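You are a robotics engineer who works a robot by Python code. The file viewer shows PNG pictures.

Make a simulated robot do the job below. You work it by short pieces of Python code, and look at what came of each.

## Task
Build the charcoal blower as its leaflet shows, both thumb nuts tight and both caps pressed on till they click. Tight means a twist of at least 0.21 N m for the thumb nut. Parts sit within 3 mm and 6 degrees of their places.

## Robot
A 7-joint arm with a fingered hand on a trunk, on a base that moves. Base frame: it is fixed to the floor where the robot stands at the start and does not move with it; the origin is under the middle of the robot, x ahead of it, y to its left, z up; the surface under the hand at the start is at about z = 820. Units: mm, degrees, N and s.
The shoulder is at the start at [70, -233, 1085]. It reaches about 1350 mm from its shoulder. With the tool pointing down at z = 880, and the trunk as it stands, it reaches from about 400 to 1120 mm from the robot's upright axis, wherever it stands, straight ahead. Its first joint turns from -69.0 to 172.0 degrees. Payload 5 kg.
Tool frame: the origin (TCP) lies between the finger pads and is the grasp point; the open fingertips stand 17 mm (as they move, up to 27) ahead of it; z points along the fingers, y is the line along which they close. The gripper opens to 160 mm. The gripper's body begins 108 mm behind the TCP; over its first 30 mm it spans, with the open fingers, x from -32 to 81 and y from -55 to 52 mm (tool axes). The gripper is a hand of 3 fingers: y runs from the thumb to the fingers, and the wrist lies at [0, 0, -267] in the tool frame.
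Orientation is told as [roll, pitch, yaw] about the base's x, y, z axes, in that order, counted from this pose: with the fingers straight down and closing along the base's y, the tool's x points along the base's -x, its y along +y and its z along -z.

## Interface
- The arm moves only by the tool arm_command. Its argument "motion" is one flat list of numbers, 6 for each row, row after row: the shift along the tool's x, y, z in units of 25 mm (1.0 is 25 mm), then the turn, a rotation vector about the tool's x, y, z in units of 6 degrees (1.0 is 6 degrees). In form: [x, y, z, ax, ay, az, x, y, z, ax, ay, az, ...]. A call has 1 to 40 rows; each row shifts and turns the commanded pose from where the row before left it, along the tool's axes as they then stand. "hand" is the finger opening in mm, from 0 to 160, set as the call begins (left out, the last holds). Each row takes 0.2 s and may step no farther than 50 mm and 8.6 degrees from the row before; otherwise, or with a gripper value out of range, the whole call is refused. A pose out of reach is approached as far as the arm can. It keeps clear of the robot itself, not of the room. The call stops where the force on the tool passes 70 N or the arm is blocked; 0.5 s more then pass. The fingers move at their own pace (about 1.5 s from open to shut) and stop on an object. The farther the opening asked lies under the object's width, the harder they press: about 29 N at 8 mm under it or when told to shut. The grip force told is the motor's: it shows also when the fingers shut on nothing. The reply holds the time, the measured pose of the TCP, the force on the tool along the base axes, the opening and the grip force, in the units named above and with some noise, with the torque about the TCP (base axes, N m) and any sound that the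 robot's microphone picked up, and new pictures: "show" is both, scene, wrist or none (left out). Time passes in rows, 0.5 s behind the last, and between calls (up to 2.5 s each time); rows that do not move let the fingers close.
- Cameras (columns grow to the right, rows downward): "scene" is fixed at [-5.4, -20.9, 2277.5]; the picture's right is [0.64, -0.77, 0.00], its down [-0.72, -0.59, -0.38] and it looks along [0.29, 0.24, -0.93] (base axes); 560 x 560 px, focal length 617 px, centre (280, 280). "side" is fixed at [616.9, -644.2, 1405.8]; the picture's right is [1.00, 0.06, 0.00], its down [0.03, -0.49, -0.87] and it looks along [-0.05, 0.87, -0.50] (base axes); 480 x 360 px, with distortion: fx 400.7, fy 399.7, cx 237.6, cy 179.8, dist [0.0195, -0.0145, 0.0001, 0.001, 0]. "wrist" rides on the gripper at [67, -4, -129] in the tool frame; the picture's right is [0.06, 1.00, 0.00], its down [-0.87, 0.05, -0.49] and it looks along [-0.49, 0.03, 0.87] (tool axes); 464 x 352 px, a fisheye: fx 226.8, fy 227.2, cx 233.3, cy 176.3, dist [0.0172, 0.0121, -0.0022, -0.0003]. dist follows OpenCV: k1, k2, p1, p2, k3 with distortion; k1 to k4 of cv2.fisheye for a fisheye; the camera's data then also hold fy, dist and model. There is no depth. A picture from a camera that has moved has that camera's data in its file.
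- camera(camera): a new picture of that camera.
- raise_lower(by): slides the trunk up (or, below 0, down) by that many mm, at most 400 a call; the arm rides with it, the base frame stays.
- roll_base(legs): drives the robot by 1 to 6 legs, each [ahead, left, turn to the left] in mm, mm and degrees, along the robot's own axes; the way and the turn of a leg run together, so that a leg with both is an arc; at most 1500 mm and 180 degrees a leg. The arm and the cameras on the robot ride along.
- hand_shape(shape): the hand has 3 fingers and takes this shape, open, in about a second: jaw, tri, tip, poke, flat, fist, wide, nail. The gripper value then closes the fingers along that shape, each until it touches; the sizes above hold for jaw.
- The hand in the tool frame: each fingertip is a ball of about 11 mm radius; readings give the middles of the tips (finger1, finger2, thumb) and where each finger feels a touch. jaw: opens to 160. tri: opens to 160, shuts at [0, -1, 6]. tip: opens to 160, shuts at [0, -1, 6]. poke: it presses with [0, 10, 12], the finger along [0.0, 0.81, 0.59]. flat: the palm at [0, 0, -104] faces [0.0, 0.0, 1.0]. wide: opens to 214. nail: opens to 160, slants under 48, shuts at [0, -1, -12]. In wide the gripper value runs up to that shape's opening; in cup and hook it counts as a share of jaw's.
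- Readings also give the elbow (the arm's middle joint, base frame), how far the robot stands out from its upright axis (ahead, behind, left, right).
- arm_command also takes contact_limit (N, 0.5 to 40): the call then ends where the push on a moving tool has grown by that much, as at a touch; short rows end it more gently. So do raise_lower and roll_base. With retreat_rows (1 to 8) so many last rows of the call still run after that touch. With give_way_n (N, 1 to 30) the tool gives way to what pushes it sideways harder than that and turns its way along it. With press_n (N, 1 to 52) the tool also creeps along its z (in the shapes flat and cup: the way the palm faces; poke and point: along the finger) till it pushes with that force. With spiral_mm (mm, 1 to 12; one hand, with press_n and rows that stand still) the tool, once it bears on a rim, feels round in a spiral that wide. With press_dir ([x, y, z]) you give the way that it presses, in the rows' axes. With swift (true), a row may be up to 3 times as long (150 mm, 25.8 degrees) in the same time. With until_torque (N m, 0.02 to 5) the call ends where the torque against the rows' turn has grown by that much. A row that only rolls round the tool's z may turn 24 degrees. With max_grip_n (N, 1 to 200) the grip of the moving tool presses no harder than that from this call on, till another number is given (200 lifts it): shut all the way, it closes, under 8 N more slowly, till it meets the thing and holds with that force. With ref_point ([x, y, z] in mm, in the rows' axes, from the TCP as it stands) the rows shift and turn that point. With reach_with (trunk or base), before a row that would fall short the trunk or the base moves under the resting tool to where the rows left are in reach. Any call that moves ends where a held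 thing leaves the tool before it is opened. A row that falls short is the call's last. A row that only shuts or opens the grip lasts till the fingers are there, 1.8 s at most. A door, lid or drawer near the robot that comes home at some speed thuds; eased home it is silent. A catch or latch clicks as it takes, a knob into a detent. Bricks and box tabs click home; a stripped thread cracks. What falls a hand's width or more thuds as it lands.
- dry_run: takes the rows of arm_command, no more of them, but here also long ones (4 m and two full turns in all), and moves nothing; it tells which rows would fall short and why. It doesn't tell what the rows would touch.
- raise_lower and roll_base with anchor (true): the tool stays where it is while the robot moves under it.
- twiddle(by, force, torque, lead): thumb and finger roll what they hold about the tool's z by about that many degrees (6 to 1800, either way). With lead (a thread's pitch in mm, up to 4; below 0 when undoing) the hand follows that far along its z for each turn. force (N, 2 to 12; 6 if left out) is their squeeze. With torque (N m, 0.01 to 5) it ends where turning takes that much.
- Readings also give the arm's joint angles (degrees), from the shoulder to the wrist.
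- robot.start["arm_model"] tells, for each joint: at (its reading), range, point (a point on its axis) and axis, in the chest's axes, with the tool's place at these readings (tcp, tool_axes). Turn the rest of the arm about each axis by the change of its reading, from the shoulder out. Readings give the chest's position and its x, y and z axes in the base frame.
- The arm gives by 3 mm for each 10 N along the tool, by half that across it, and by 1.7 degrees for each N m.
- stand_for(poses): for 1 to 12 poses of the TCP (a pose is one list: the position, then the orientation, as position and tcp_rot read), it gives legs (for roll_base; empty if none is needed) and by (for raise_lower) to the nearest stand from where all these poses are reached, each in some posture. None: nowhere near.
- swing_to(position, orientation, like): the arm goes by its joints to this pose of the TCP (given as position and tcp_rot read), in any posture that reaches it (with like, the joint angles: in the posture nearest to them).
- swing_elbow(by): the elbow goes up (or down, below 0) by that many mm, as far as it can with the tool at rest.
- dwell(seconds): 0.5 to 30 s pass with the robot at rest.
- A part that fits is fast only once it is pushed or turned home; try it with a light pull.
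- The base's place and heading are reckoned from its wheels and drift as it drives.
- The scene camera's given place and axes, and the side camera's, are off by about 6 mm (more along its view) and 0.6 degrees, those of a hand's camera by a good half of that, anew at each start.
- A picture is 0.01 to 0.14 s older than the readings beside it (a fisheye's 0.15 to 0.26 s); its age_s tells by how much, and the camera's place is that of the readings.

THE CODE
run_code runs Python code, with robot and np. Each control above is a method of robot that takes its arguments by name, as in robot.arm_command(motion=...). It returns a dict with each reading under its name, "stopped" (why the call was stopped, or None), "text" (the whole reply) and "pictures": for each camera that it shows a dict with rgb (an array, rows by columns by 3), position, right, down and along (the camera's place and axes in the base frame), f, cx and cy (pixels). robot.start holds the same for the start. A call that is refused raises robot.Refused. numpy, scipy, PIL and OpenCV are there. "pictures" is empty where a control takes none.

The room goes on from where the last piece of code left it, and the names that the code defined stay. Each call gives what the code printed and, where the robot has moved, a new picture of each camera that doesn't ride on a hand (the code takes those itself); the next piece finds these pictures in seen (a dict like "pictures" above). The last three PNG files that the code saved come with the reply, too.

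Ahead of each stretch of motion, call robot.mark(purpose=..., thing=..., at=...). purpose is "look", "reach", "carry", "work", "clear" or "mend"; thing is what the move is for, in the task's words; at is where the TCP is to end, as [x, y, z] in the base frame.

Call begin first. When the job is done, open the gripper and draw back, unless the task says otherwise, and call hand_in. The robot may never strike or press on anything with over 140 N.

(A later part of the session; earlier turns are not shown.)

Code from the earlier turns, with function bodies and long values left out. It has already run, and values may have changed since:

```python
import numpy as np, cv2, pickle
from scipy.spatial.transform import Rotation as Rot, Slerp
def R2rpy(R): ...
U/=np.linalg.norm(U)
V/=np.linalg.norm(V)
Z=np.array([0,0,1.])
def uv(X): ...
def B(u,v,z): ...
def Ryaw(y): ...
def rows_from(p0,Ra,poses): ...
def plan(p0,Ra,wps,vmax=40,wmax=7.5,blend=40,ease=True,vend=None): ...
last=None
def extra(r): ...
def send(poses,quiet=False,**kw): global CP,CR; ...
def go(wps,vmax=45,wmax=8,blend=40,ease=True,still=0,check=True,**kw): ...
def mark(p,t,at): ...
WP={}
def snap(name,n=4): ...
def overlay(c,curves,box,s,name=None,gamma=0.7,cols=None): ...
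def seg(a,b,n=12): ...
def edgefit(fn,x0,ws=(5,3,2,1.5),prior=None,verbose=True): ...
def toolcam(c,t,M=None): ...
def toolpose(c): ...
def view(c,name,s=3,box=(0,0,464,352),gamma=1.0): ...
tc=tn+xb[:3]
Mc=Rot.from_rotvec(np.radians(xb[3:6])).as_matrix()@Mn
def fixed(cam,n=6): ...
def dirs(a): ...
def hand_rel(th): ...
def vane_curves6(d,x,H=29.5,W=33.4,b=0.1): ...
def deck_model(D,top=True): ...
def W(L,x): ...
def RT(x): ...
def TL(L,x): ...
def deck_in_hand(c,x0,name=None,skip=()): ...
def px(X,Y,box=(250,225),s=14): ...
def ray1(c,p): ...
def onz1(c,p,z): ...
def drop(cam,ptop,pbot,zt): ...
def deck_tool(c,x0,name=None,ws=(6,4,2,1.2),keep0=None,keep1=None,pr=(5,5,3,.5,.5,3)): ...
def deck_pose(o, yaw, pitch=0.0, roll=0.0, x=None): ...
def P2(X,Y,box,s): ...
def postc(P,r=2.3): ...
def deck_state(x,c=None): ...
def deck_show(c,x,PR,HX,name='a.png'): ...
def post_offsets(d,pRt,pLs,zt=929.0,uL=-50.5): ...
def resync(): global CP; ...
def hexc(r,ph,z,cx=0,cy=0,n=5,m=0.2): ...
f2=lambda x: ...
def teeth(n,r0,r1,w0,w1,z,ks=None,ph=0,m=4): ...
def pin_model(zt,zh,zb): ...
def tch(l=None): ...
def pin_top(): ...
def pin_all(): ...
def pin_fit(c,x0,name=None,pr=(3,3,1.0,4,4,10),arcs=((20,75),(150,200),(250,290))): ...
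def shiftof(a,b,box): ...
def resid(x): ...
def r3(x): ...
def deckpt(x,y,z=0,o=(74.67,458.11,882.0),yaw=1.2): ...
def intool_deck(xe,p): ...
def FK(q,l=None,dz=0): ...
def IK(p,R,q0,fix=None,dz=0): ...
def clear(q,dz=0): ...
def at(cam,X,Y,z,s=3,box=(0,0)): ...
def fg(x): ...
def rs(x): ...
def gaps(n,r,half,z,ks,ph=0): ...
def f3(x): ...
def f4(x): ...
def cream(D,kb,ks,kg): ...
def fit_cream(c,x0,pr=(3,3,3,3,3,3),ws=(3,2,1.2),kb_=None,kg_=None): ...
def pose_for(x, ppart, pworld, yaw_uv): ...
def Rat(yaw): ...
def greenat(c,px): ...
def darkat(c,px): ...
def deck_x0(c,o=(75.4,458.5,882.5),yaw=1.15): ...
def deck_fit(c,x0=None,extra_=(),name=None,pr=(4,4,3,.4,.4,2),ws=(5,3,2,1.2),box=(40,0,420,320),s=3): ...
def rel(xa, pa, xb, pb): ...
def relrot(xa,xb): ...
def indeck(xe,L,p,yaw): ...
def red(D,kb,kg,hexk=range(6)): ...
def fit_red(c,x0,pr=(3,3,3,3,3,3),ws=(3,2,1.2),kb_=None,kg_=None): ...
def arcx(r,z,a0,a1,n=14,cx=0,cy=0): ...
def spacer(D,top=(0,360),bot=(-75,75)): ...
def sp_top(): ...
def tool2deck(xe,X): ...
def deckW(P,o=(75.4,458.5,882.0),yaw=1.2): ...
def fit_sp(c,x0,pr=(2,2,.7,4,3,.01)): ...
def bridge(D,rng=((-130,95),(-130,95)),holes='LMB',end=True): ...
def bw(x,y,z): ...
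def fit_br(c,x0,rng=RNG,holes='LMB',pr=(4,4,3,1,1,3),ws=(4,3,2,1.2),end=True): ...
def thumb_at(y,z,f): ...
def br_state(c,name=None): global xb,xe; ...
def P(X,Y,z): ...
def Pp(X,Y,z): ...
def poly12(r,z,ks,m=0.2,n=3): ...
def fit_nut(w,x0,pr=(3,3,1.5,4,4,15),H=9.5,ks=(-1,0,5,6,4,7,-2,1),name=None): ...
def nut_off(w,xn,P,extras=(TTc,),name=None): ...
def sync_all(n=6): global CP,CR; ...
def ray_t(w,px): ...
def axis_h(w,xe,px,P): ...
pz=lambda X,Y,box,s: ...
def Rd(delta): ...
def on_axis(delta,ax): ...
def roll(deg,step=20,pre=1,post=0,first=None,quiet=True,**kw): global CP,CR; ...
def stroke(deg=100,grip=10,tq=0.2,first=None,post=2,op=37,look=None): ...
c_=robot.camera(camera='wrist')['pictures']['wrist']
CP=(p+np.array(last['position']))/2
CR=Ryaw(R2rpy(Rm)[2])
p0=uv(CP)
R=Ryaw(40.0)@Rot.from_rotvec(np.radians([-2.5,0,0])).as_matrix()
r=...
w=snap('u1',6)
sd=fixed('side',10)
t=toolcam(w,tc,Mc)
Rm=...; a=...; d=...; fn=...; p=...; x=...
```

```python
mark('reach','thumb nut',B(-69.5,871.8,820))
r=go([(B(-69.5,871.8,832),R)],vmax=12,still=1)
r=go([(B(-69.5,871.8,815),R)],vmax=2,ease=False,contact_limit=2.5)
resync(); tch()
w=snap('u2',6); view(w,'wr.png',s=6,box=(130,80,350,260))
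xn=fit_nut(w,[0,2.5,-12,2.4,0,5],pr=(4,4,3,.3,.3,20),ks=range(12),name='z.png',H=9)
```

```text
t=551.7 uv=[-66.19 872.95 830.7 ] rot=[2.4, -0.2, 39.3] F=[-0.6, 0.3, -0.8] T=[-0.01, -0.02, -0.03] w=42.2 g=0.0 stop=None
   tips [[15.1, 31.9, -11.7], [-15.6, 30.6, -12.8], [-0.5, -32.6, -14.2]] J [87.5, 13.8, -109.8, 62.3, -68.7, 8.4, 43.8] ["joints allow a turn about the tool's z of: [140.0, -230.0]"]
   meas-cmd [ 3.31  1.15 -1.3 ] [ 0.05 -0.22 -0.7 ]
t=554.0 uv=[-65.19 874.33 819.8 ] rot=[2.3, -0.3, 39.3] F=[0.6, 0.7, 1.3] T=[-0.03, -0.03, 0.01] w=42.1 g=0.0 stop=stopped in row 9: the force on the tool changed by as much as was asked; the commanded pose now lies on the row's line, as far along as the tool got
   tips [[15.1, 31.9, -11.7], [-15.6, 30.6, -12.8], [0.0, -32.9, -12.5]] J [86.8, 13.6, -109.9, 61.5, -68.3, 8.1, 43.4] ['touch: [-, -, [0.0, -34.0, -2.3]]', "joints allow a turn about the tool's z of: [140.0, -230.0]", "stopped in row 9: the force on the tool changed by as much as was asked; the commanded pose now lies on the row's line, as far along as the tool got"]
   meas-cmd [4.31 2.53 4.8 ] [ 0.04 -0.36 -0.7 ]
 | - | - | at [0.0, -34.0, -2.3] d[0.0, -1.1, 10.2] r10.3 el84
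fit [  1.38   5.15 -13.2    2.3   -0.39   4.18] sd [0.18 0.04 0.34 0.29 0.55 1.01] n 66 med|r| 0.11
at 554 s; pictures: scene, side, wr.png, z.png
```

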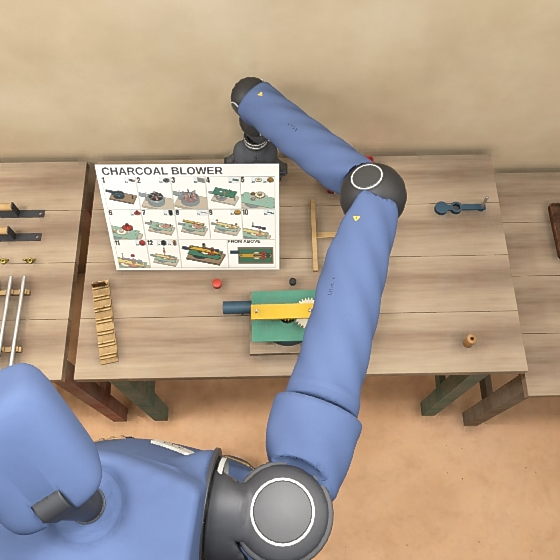

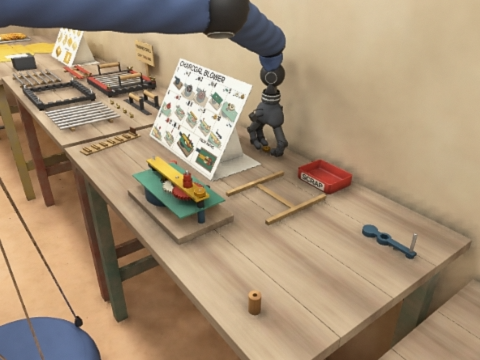

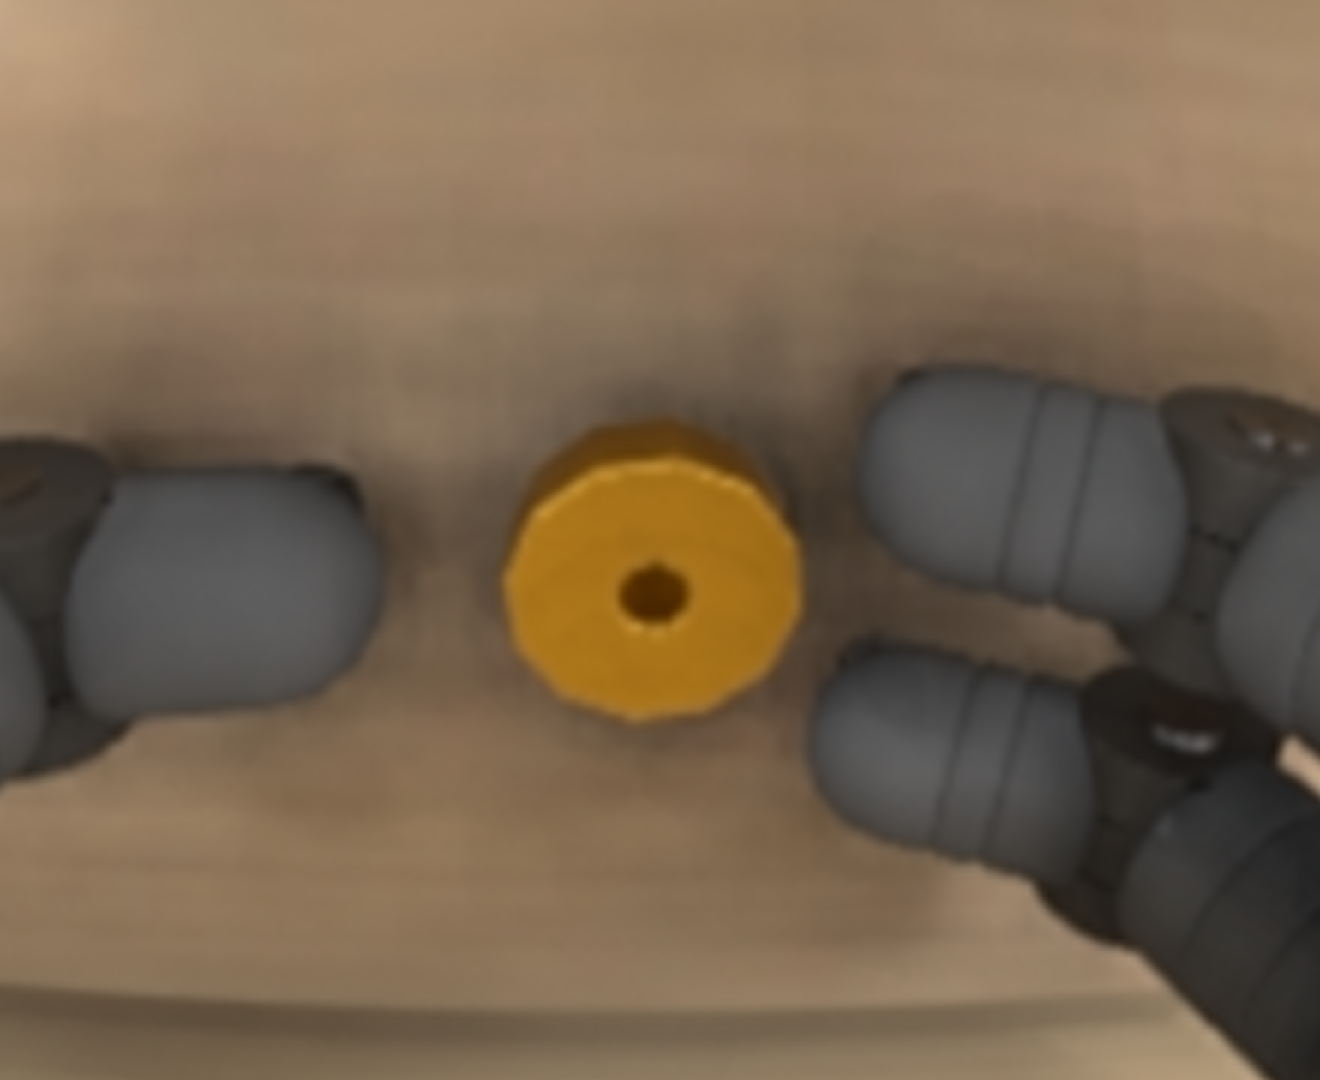

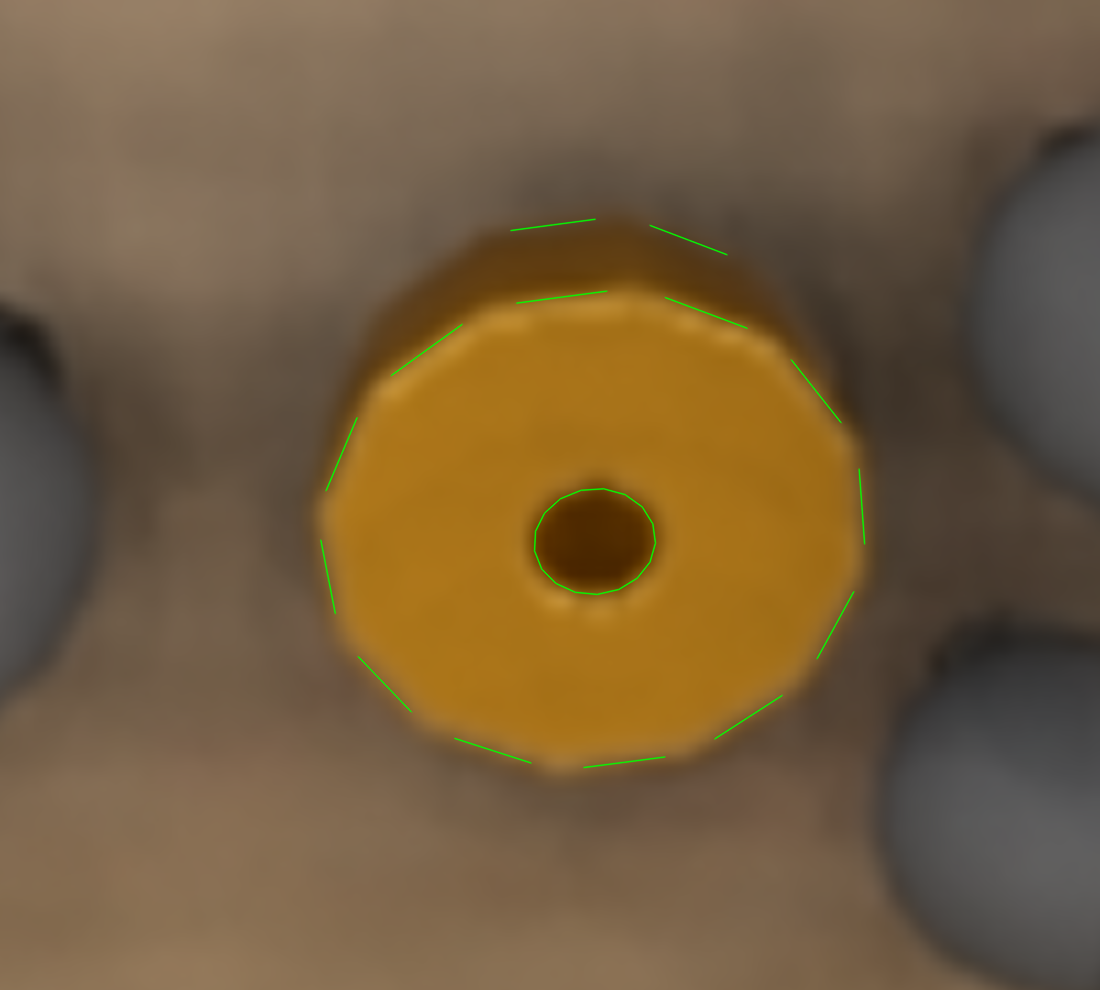

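```python
p1=CP+CR@np.array([1.2,2.2,0])
r=send([(p1,CR)]*6,hand=0,max_grip_n=14,press_n=3); resync(); tch()
assert last['grip_width']>12
p0=uv(CP); mark('carry','thumb nut',B(p0[0],p0[1],850))
r=go([(B(p0[0],p0[1],850),R)],vmax=9,still=2); tch()
w=snap('u3',6)
xn=fit_nut(w,[-0.3,2.6,-12.5,2.4,0,5],pr=(3,3,1.5,3,3,20),ks=(-1,0,5,6,4,7,-2),name='z.png',H=9)
```

```text
t=555.8 uv=[-66.83 871.54 818.2 ] rot=[2.4, -0.3, 39.3] F=[-0.3, -0.4, 0.0] T=[0.0, -0.04, -0.02] w=17.0 g=9.5 stop=None
   tips [[15.2, 17.1, -12.2], [-14.6, 16.6, -11.1], [0.0, -21.9, -14.2]] J [86.7, 13.6, -109.8, 61.8, -68.2, 7.9, 43.7] ['mean force: [0.34, -0.23, 0.89]', 'touch: [[10.5, 9.9, -12.8], [-7.4, 11.8, -11.8], [-1.6, -12.2, -13.5]]', "joints allow a turn about the tool's z of: [140.0, -230.0]"]
   meas-cmd [ 4.85  0.96 -1.55] [ 0.11 -0.29 -0.7 ]
 | at [10.5, 9.9, -12.8] d[-4.7, -7.2, -0.6] r8.6 el-4 | at [-7.4, 11.8, -11.8] d[7.2, -4.8, -0.7] r8.7 el-5 | at [-1.6, -12.2, -13.5] d[-1.6, 9.7, 0.7] r9.9 el4
t=557.5 uv=[-67.32 872.84 849.7 ] rot=[2.5, -0.3, 39.2] F=[-0.4, 0.4, -0.6] T=[-0.01, -0.01, 0.0] w=14.5 g=14.1 stop=None
   tips [[14.7, 15.5, -12.5], [-14.6, 16.6, -11.1], [0.6, -21.0, -14.5]] J [88.4, 14.3, -108.7, 63.5, -70.1, 8.2, 44.3] ['mean force: [0.01, 0.43, -0.54]', 'touch: [[10.0, 10.1, -12.5], [-9.0, 11.3, -12.6], [-0.7, -11.6, -13.3]]', "joints allow a turn about the tool's z of: [130.0, -240.0]"]
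   meas-cmd [ 4.37  2.27 -0.3 ] [ 0.19 -0.23 -0.8 ]
 | at [10.0, 10.1, -12.5] d[-4.7, -5.4, 0.0] r7.2 el0 | at [-9.0, 11.3, -12.6] d[5.6, -5.3, -1.5] r7.9 el-11 | at [-0.7, -11.6, -13.3] d[-1.3, 9.4, 1.2] r9.6 el7
fit [ -1.42   2.39 -11.26   2.38   0.57  -0.63] sd [0.25 0.07 0.47 1.18 0.72 1.8 ] n 50 med|r| 0.11
at 558 s; pictures: scene, side, z.png
```

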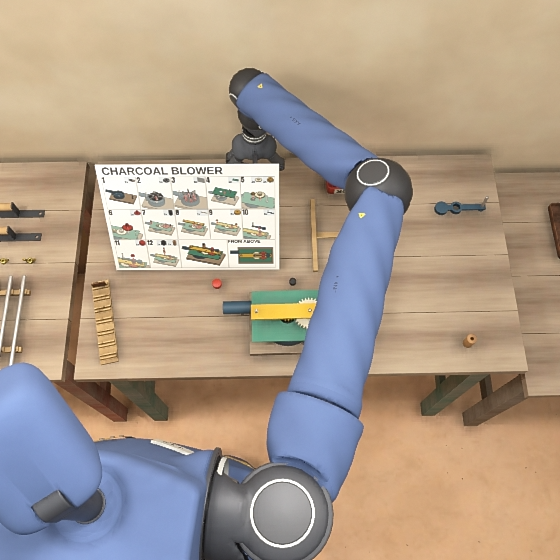

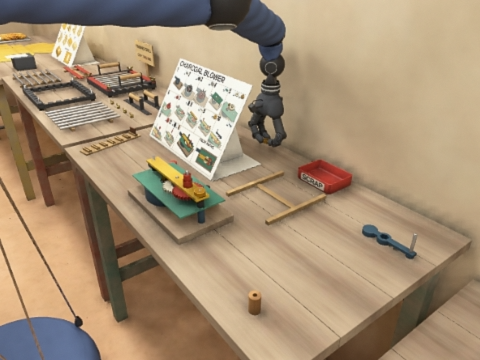

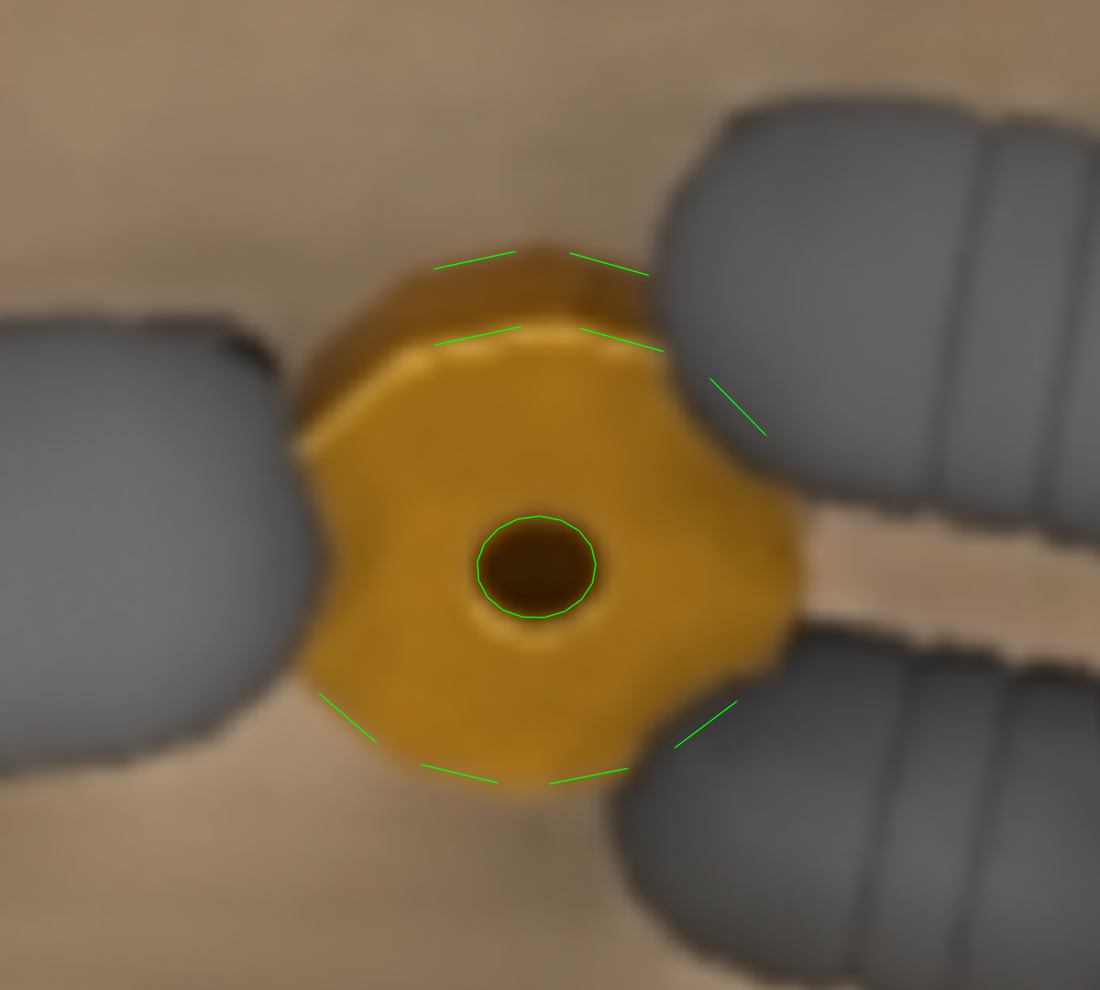

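```python
xn2=np.array([-0.35,2.3,-13.1,2.4,0.2,-0.6])
Rt=lambda y:Ryaw(y)@Rot.from_rotvec(np.radians([-2.4,0,0])).as_matrix()
R=Rt(262.)
axL=B(-48.4,456.2,956); tg=axL-R@np.array([0.1,1.2,0])
wps=[(B(-10,872,912),Rt(40)),(B(115,845,940),Rt(60)),(B(128,620,990),Rt(130)),(B(30,490,990),Rt(205)),(tg,R)]
ps=plan(CP,CR,wps,vmax=48,wmax=8.3,blend=45); print(len(ps))
d=robot.dry_run(motion=rows_from(CP,CR,ps[:40])); print(d['text'])
```

```text
31
every row is in reach
fingertips at the last pose, as now bent (base frame): [[340.0, 340.0, 968.0], [336.0, 310.0, 968.0], [301.0, 331.0, 968.0]]
at 558 s; pictures: scene, side
```

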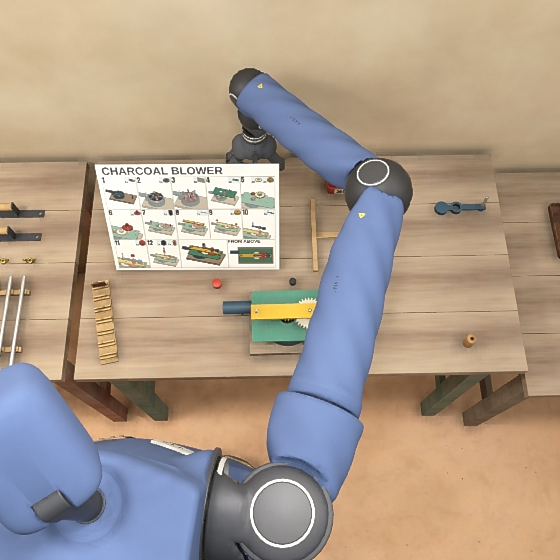

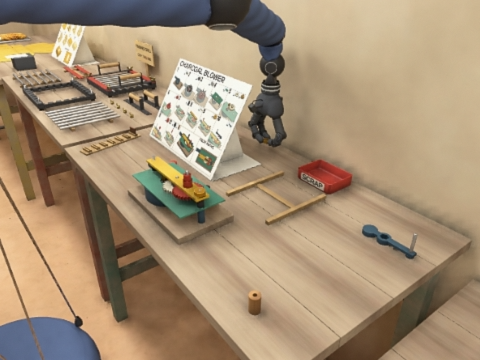

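```python
mark('carry','thumb nut',tg)
r=send(ps+[ps[-1]]*3); tch()
w=snap('u4',6)
xe=deck_fit(w,deck_x0(w,o=(77,460.8,882),yaw=1.8),[],'wr.png',pr=(5,5,4,.1,.1,3),ws=(8,5,3,2,1.2))
PL=np.array([-125.5,-0.7,46.2])
LL=[arcx(3,z,0,360,24,PL[0],PL[1]) for z in (31.4,46.2)]+[seg([-139.5,s*18,31.4],[-90,s*18,31.4],10) for s in (1,-1)]
t=toolcam(w,tc,Mc); overlay(t,TL(LL,xe)+TL(poly12(14.0,0,range(12))+[arcx(3.05,0,0,360,18)],xn2),(185,110,285,220),11,'z.png',1.0)
q=tool2deck(xe,RT(xn2)@np.array([0,0,-13.])+xn2[:3])-PL; print(q)
```

```text
t=564.4 uv=[-49.53 457.11 954.3 ] rot=[2.3, -0.1, -98.5] F=[0.8, -0.3, -0.5] T=[-0.02, -0.03, -0.02] w=14.5 g=14.4 stop=None
   tips [[14.7, 15.5, -12.5], [-14.6, 16.6, -11.1], [0.6, -21.0, -14.5]] J [108.7, 29.7, -121.7, 134.6, -65.1, -4.8, -128.9] ['mean force: [-0.24, 0.16, -0.78]', 'touch: [[10.1, 9.8, -11.7], [-8.0, 11.0, -11.7], [-0.5, -11.6, -13.1]]', "joints allow a turn about the tool's z of: [300.0, -40.0]"]
   meas-cmd [-0.31  1.8  -1.65] [-0.08  0.11 -0.5 ]
 | at [10.1, 9.8, -11.7] d[-4.6, -5.7, 0.8] r7.4 el6 | at [-8.0, 11.0, -11.7] d[6.6, -5.6, -0.6] r8.7 el-4 | at [-0.5, -11.6, -13.1] d[-1.1, 9.4, 1.4] r9.6 el8
fit [-80.01  92.39  76.55   1.22  -2.72 130.23] sd [0.11 0.14 0.23 0.11 0.1  0.07] n 82 med|r| 0.01
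deck origin [ 75.25 461.   883.34] yaw 2.31
[ 2.48  0.93 26.67]
at 564 s; pictures: scene, side, wr.png, z.png
```

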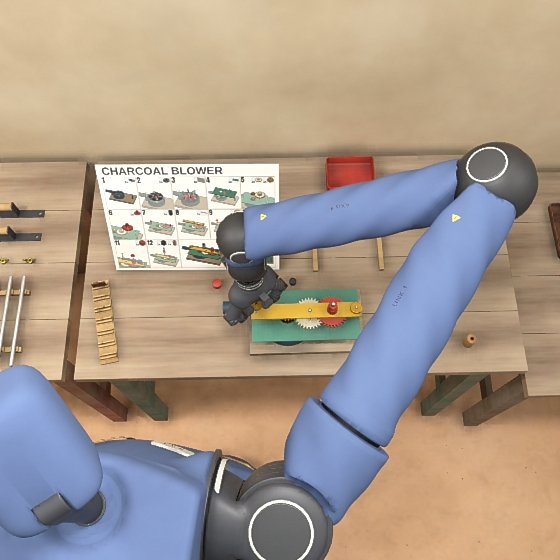

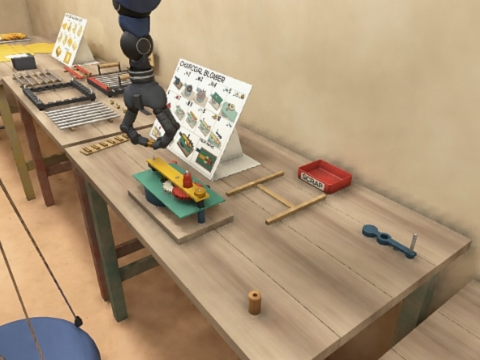

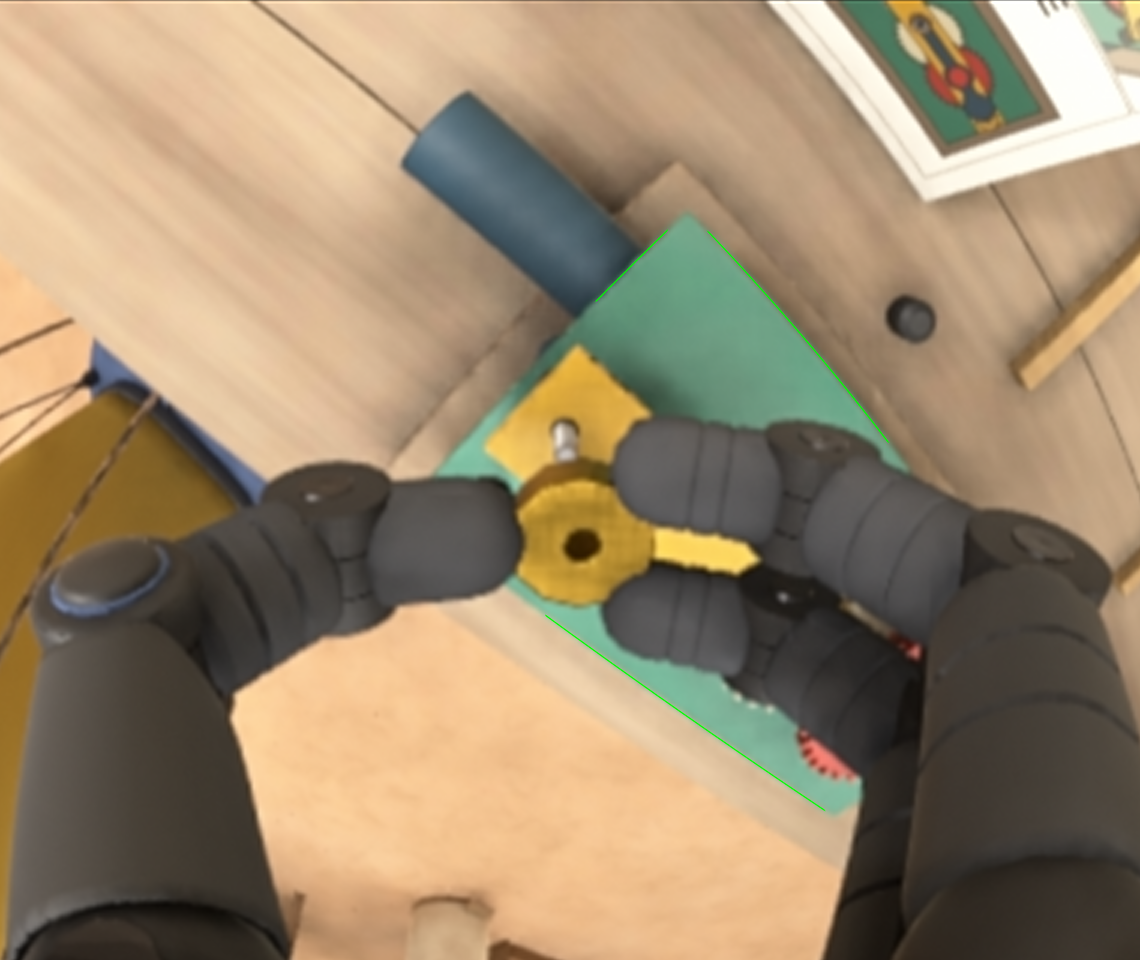

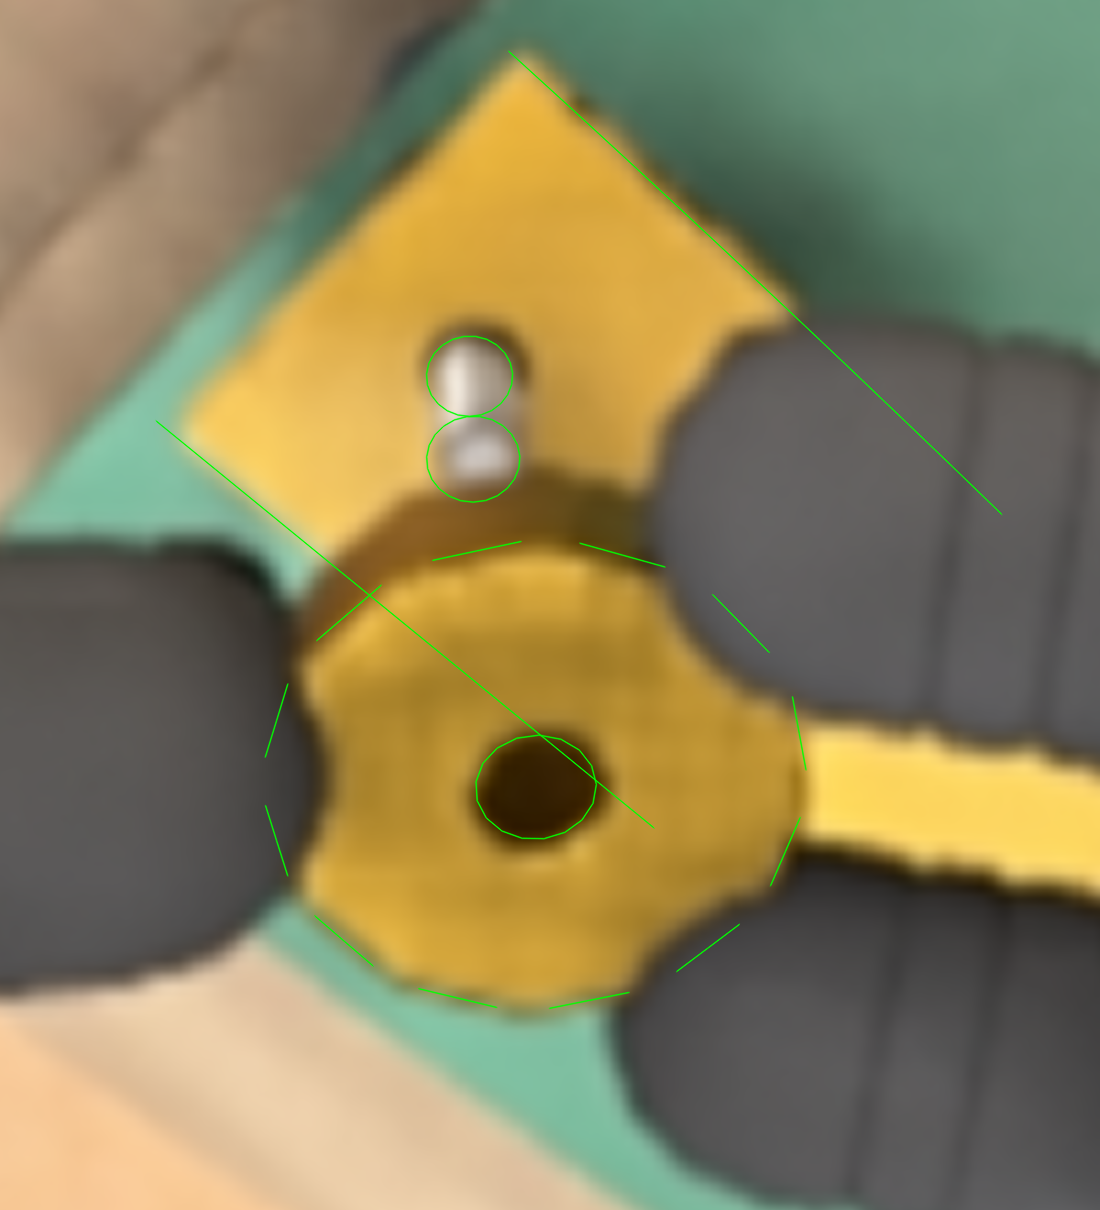

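```python
def on_deck(w,xe,px,z):
    a,d=ray_t(w,px); a=tool2deck(xe,a); d=d@RT(xe); return a+d*(z-a[2])/d[2]
PL=on_deck(w,xe,pz(481,457,(185,110),11),46.3); print(PL)
a,d=ray_t(w,pz(538,792,(185,110),11)); xn2[:3]=a+d*(-13.1-a[2])/d[2]; print(xn2)
q=tool2deck(xe,RT(xn2)@np.array([0,0,-13.])+xn2[:3])-PL; print(q)
e,n=dirs(2.3)
tg=CP-(e*q[0]+n*q[1])*0.85-Z*(q[2]-2.5)
mark('carry','thumb nut',tg)
r=go([(tg,R)],vmax=8,still=3); tch()
w=snap('u5',6)
xe=deck_fit(w,deck_x0(w,o=(75.3,461,883.3),yaw=2.3),[],None,pr=(5,5,4,.1,.1,3),ws=(5,3,2,1.2))
q=tool2deck(xe,RT(xn2)@np.array([0,0,-13.])+xn2[:3])-PL; print(q)
t=toolcam(w,tc,Mc); overlay(t,TL(LL,xe)+TL(poly12(14.0,0,range(12))+[arcx(3.05,0,0,360,18)],xn2),(185,110,285,220),11,'z.png',1.0)
```

```text
[-125.24   -0.21   46.3 ]
[ -0.61   2.44 -13.1    2.4    0.2   -0.6 ]
[ 2.5   0.33 26.58]
t=566.1 uv=[-50.17 455.7  930.8 ] rot=[2.3, -0.1, -98.7] F=[-0.4, 0.4, -0.2] T=[-0.03, -0.04, 0.0] w=14.5 g=14.1 stop=None
   tips [[14.7, 15.5, -12.5], [-14.6, 16.6, -11.1], [0.6, -21.0, -14.5]] J [106.4, 29.3, -122.5, 133.5, -64.6, -7.2, -129.5] ['mean force: [0.19, -0.05, -0.68]', 'touch: [[9.9, 10.1, -12.3], [-8.3, 11.2, -11.8], [-1.3, -12.2, -13.4]]', "joints allow a turn about the tool's z of: [300.0, -40.0]"]
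   meas-cmd [ 1.15  0.75 -1.07] [-0.08  0.11 -0.7 ]
 | at [9.9, 10.1, -12.3] d[-4.8, -5.4, 0.2] r7.2 el2 | at [-8.3, 11.2, -11.8] d[6.3, -5.4, -0.7] r8.3 el-5 | at [-1.3, -12.2, -13.4] d[-1.9, 8.8, 1.1] r9.1 el7
fit [-80.82  94.28  52.78   1.17  -2.71 130.15] sd [0.1  0.16 0.21 0.17 0.1  0.08] n 92 med|r| 0.04
deck origin [ 74.35 460.64 883.09] yaw 2.39
[1.31 0.54 2.84]
at 566 s; pictures: scene, side, z.png
```

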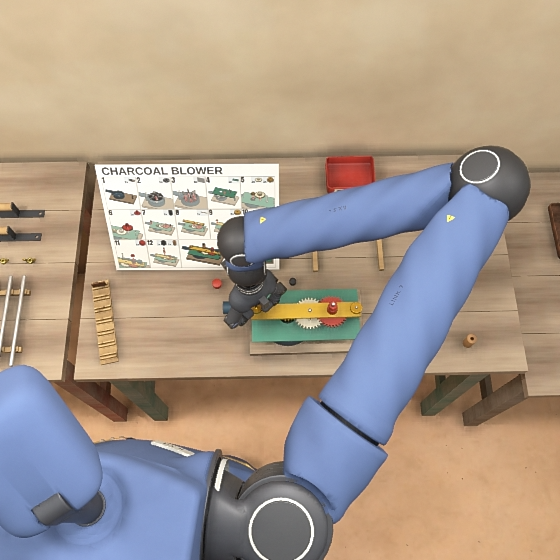

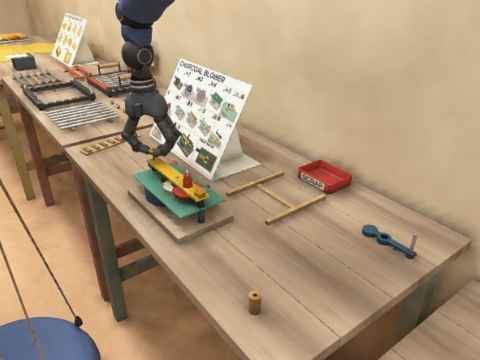

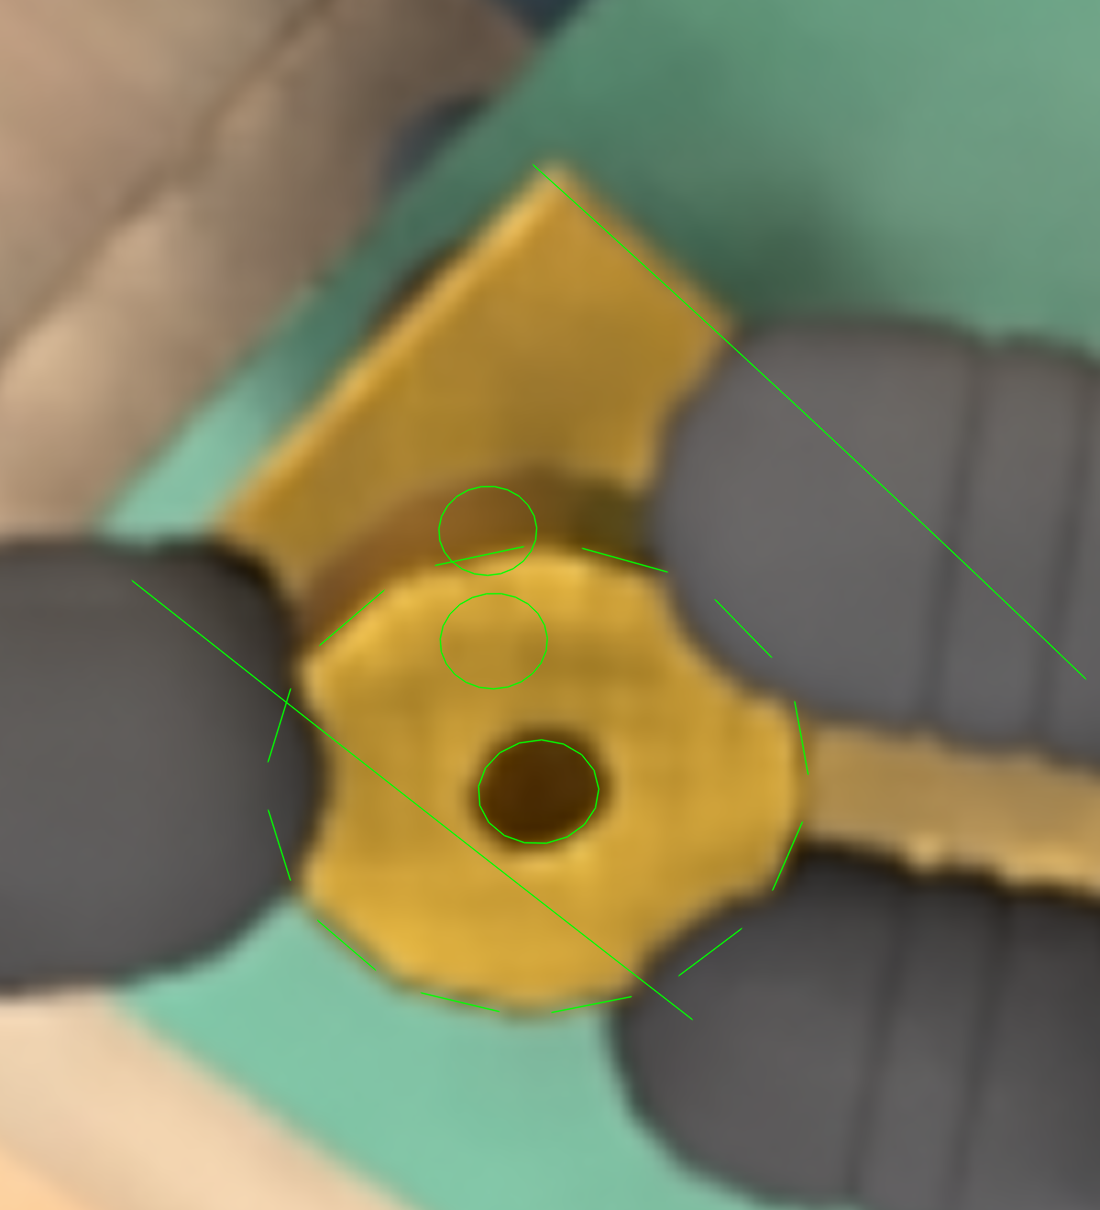

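```python
p1=CP-(e*q[0]+n*q[1])*0.9-Z*0.7; tg=p1-Z*16
mark('carry','thumb nut',p1-Z*12)
ps=[(p1,R)]*2+plan(p1,R,[(tg,R)],vmax=1.5,ease=False)
r=send(ps,contact_limit=3)
if r['stopped']: resync()
tch()
w=snap('u6',6)
xe=deck_fit(w,deck_x0(w,o=(74.5,460.7,882.5),yaw=2.3),[],None,pr=(5,5,4,.1,.1,3),ws=(5,3,2,1.2))
q=tool2deck(xe,RT(xn2)@np.array([0,0,-13.])+xn2[:3])-PL; print(q,'TCP in deck',tool2deck(xe,[0,0,0]))
t=toolcam(w,tc,Mc); overlay(t,TL(LL,xe)+TL(poly12(14.0,0,range(12))+[arcx(3.05,0,0,360,18)],xn2),(185,110,285,220),11,'z.png',1.0)
```

```text
t=568.8 uv=[-50.75 455.79 921.3 ] rot=[2.3, -0.1, -98.7] F=[1.3, -1.4, -0.8] T=[0.09, -0.01, 0.01] w=13.5 g=14.2 stop=stopped in row 11: the force on the tool changed by as much as was asked; the commanded pose now lies on the row's line, as far along as the tool got
   tips [[14.7, 15.5, -12.5], [-15.4, 16.9, -11.9], [-0.1, -20.9, -12.6]] J [105.2, 29.0, -122.8, 133.1, -64.4, -8.4, -129.7] ['touch: [[10.5, 10.0, -12.7], [-8.6, 11.2, -12.0], [-0.4, -12.6, -13.4]]', "joints allow a turn about the tool's z of: [300.0, -40.0]", "stopped in row 11: the force on the tool changed by as much as was asked; the commanded pose now lies on the row's line, as far along as the tool got"]
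   meas-cmd [1.73 1.37 6.13] [-0.08  0.11 -0.7 ]
 | at [10.5, 10.0, -12.7] d[-4.2, -5.5, -0.2] r6.9 el-2 | at [-8.6, 11.2, -12.0] d[6.8, -5.7, -0.1] r8.9 el-1 | at [-0.4, -12.6, -13.4] d[-0.3, 8.3, -0.8] r8.3 el-6
fit [-80.47  95.73  40.13   1.23  -2.71 130.23] sd [0.09 0.13 0.18 0.1  0.1  0.07] n 86 med|r| 0.10
deck origin [ 73.63 460.99 884.2 ] yaw 2.32
[ 0.79 -0.47 -9.96] TCP in deck [-126.26   -1.47   36.15]
at 569 s; pictures: scene, side, z.png
```

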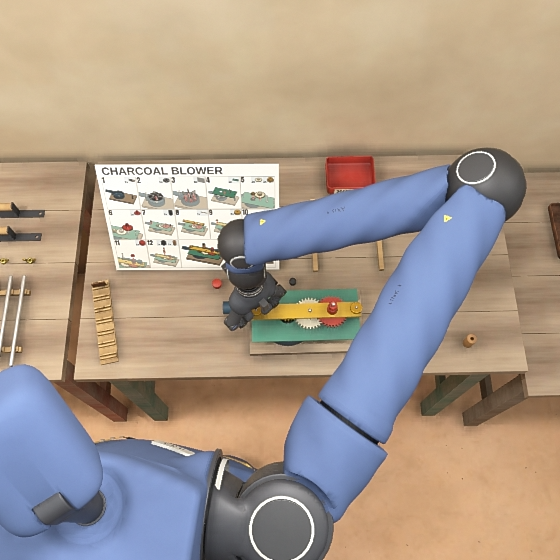

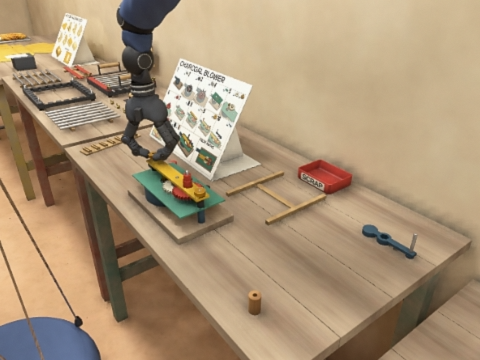

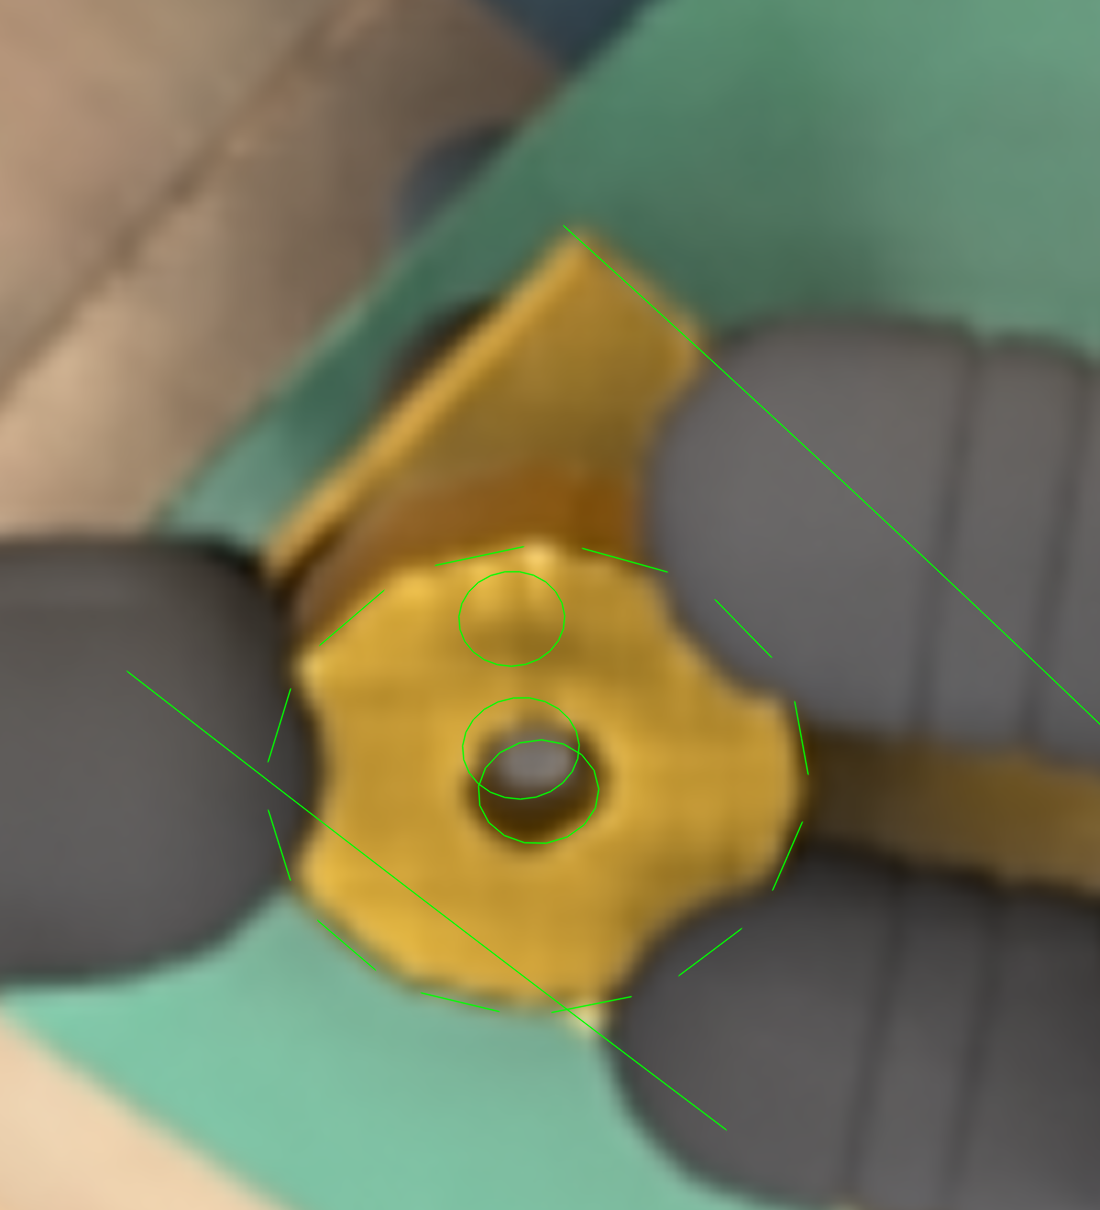

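```python
d=robot.dry_run(motion=[0,0,0,0,0,19/6]*15); print(d['text'])
assert 'every row is in reach' in d['text']
Rl=Ryaw(262.); piv=np.array([0.1,1.2,-10]); p1=CP+CR@piv-Rl@piv
mark('work','thumb nut',p1-Z)
r=send([(p1,Rl)],quiet=True)
r=roll(285,step=19,pre=0,post=2,until_torque=0.2,press_n=2)
print(extra(r), r['joint angles'])
w=snap('u7',4); view(w,'z.png',s=11,box=(185,130,285,220))
```

```text
every row is in reach
fingertips at the last pose, as now bent (base frame): [[312.0, 350.0, 931.0], [339.0, 338.0, 933.0], [310.0, 310.0, 933.0]]
t=574.3 axis [-50.5 456.8 917.8] yaw -23.8 F [ 2.6 -1.1  1.4] T [0.02, 0.01, 0.02] w 13.6 g 13.8 None  [[10.0, 8.9, -11.4], [-8.7, 10.4, -11.8], [0.2, -11.4, -12.9]]
['mean force: [0.86, -2.7, 1.36]', 'touch: [[10.0, 8.9, -11.4], [-8.7, 10.4, -11.8], [0.2, -11.4, -12.9]]', "joints allow a turn about the tool's z of: [20.0, -320.0]"] [91.7, 35.7, -105.8, 131.9, -77.9, -9.1, 151.7]
at 574 s; pictures: scene, side, z.png
```

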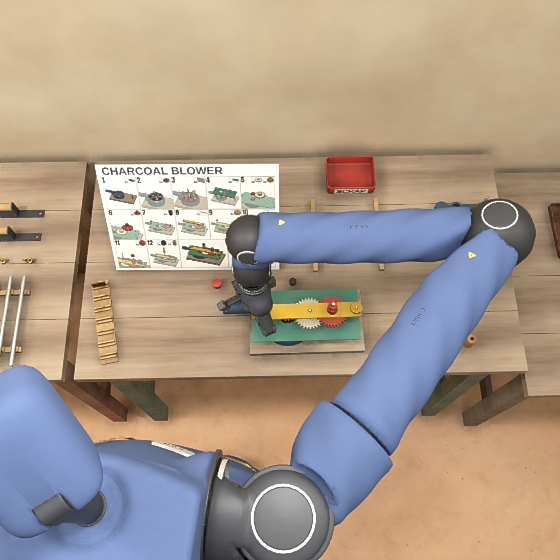

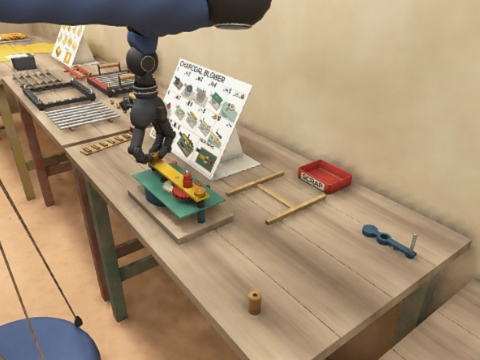

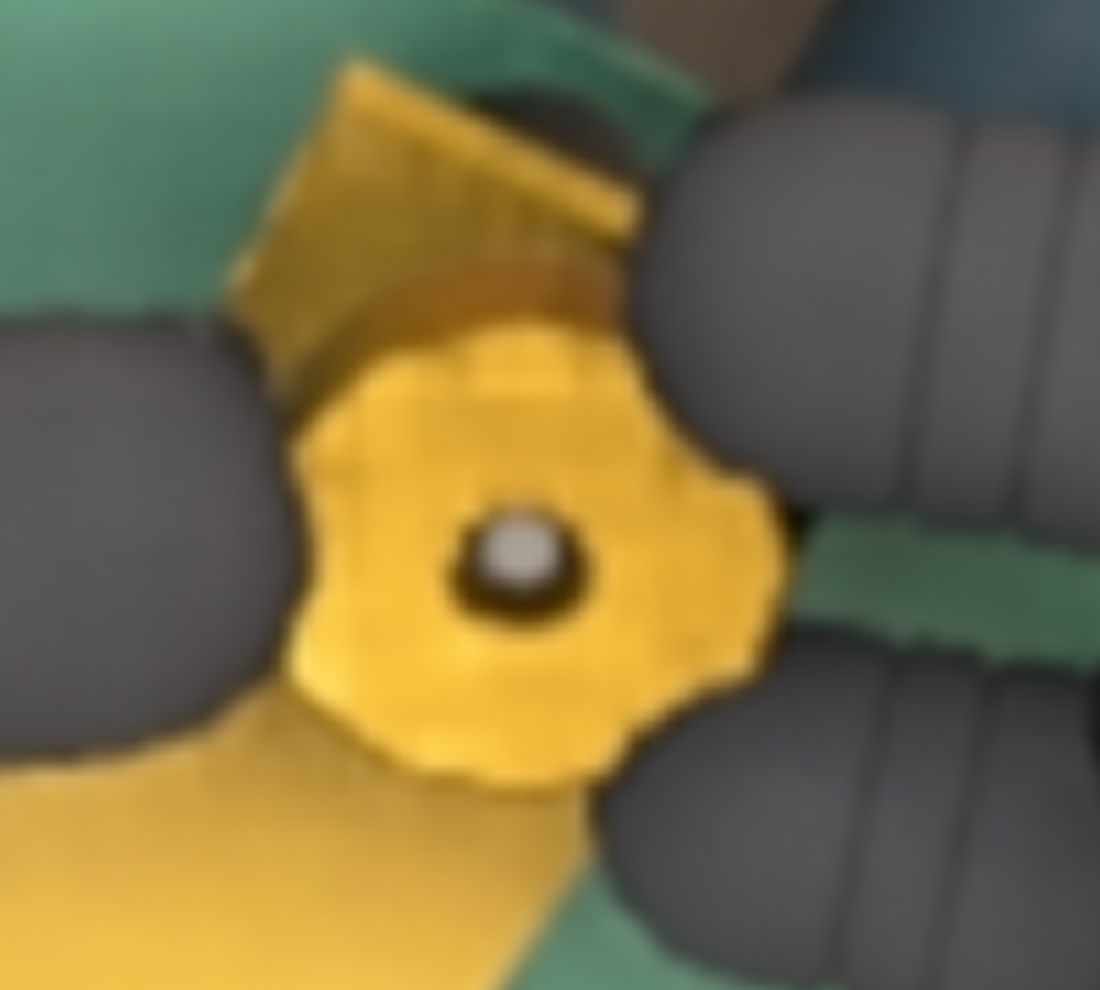

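```python
CP[2]=917.8
f=CR.T@(U*0.4-V*0.2-Z*1.8)
for i in range(4):
    r=stroke(305,post=0,op=35,grip=11,first=f if i==0 else None,look='u8' if i==3 else None)
    F=uv(r['contact_force'])
    if r['stopped'] or np.hypot(F[0],F[1])>7: break
if 'u8' in WP: view(WP['u8'],'z.png',s=11,box=(185,130,285,220))
```

```text
t=578.1 axis [-51.1 454.8 915.1] yaw -78.4 F [-0.8 -0.8 -0.1] T [-0.01, -0.04, -0.03] w 33.9 g 0.1 None  
t=582.8 axis [-50.3 456.4 913.8] yaw -23.8 F [3.9 0.  0.4] T [0.06, 0.01, 0.07] w 11.2 g 11.3 None  [[9.9, 9.4, -12.3], [-10.7, 8.7, -11.9], [1.3, -11.9, -14.0]]
t=587.4 axis [-51.  455.5 914.5] yaw -78.4 F [-0.4  0.5  0.1] T [0.0, -0.01, 0.01] w 34.2 g 0.0 None  
t=591.9 axis [-50.4 457.2 914.6] yaw -23.6 F [ 0.4 -0.8  0.5] T [0.04, 0.0, 0.06] w 14.4 g 7.4 None  [[10.1, 9.4, -12.5], [-9.9, 10.6, -10.7], [-1.1, -11.5, -14.3]]
t=596.6 axis [-50.4 456.4 914.5] yaw -78.2 F [-0.5  0.2 -1.3] T [-0.04, 0.04, 0.0] w 34.0 g 0.1 None  
t=601.5 axis [-50.6 456.5 913.5] yaw -23.8 F [ 0.8  0.3 -0.3] T [0.0, 0.0, 0.03] w 14.5 g 7.5 None  [[9.4, 9.7, -12.5], [-10.5, 9.7, -11.9], [1.3, -11.9, -14.2]]
t=606.2 axis [-49.6 455.8 915.3] yaw -78.2 F [ 0.1 -0.4 -0.2] T [0.01, -0.03, 0.03] w 34.9 g 0.1 None  
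t=611.2 axis [-50.2 456.  914.7] yaw -23.7 F [-2.2  1.6  0.3] T [-0.01, 0.0, 0.02] w 14.6 g 11.3 None  [[7.5, 12.0, -11.5], [-10.9, 8.5, -11.9], [1.6, -12.6, -14.2]]
at 611 s; pictures: scene, side, z.png
```

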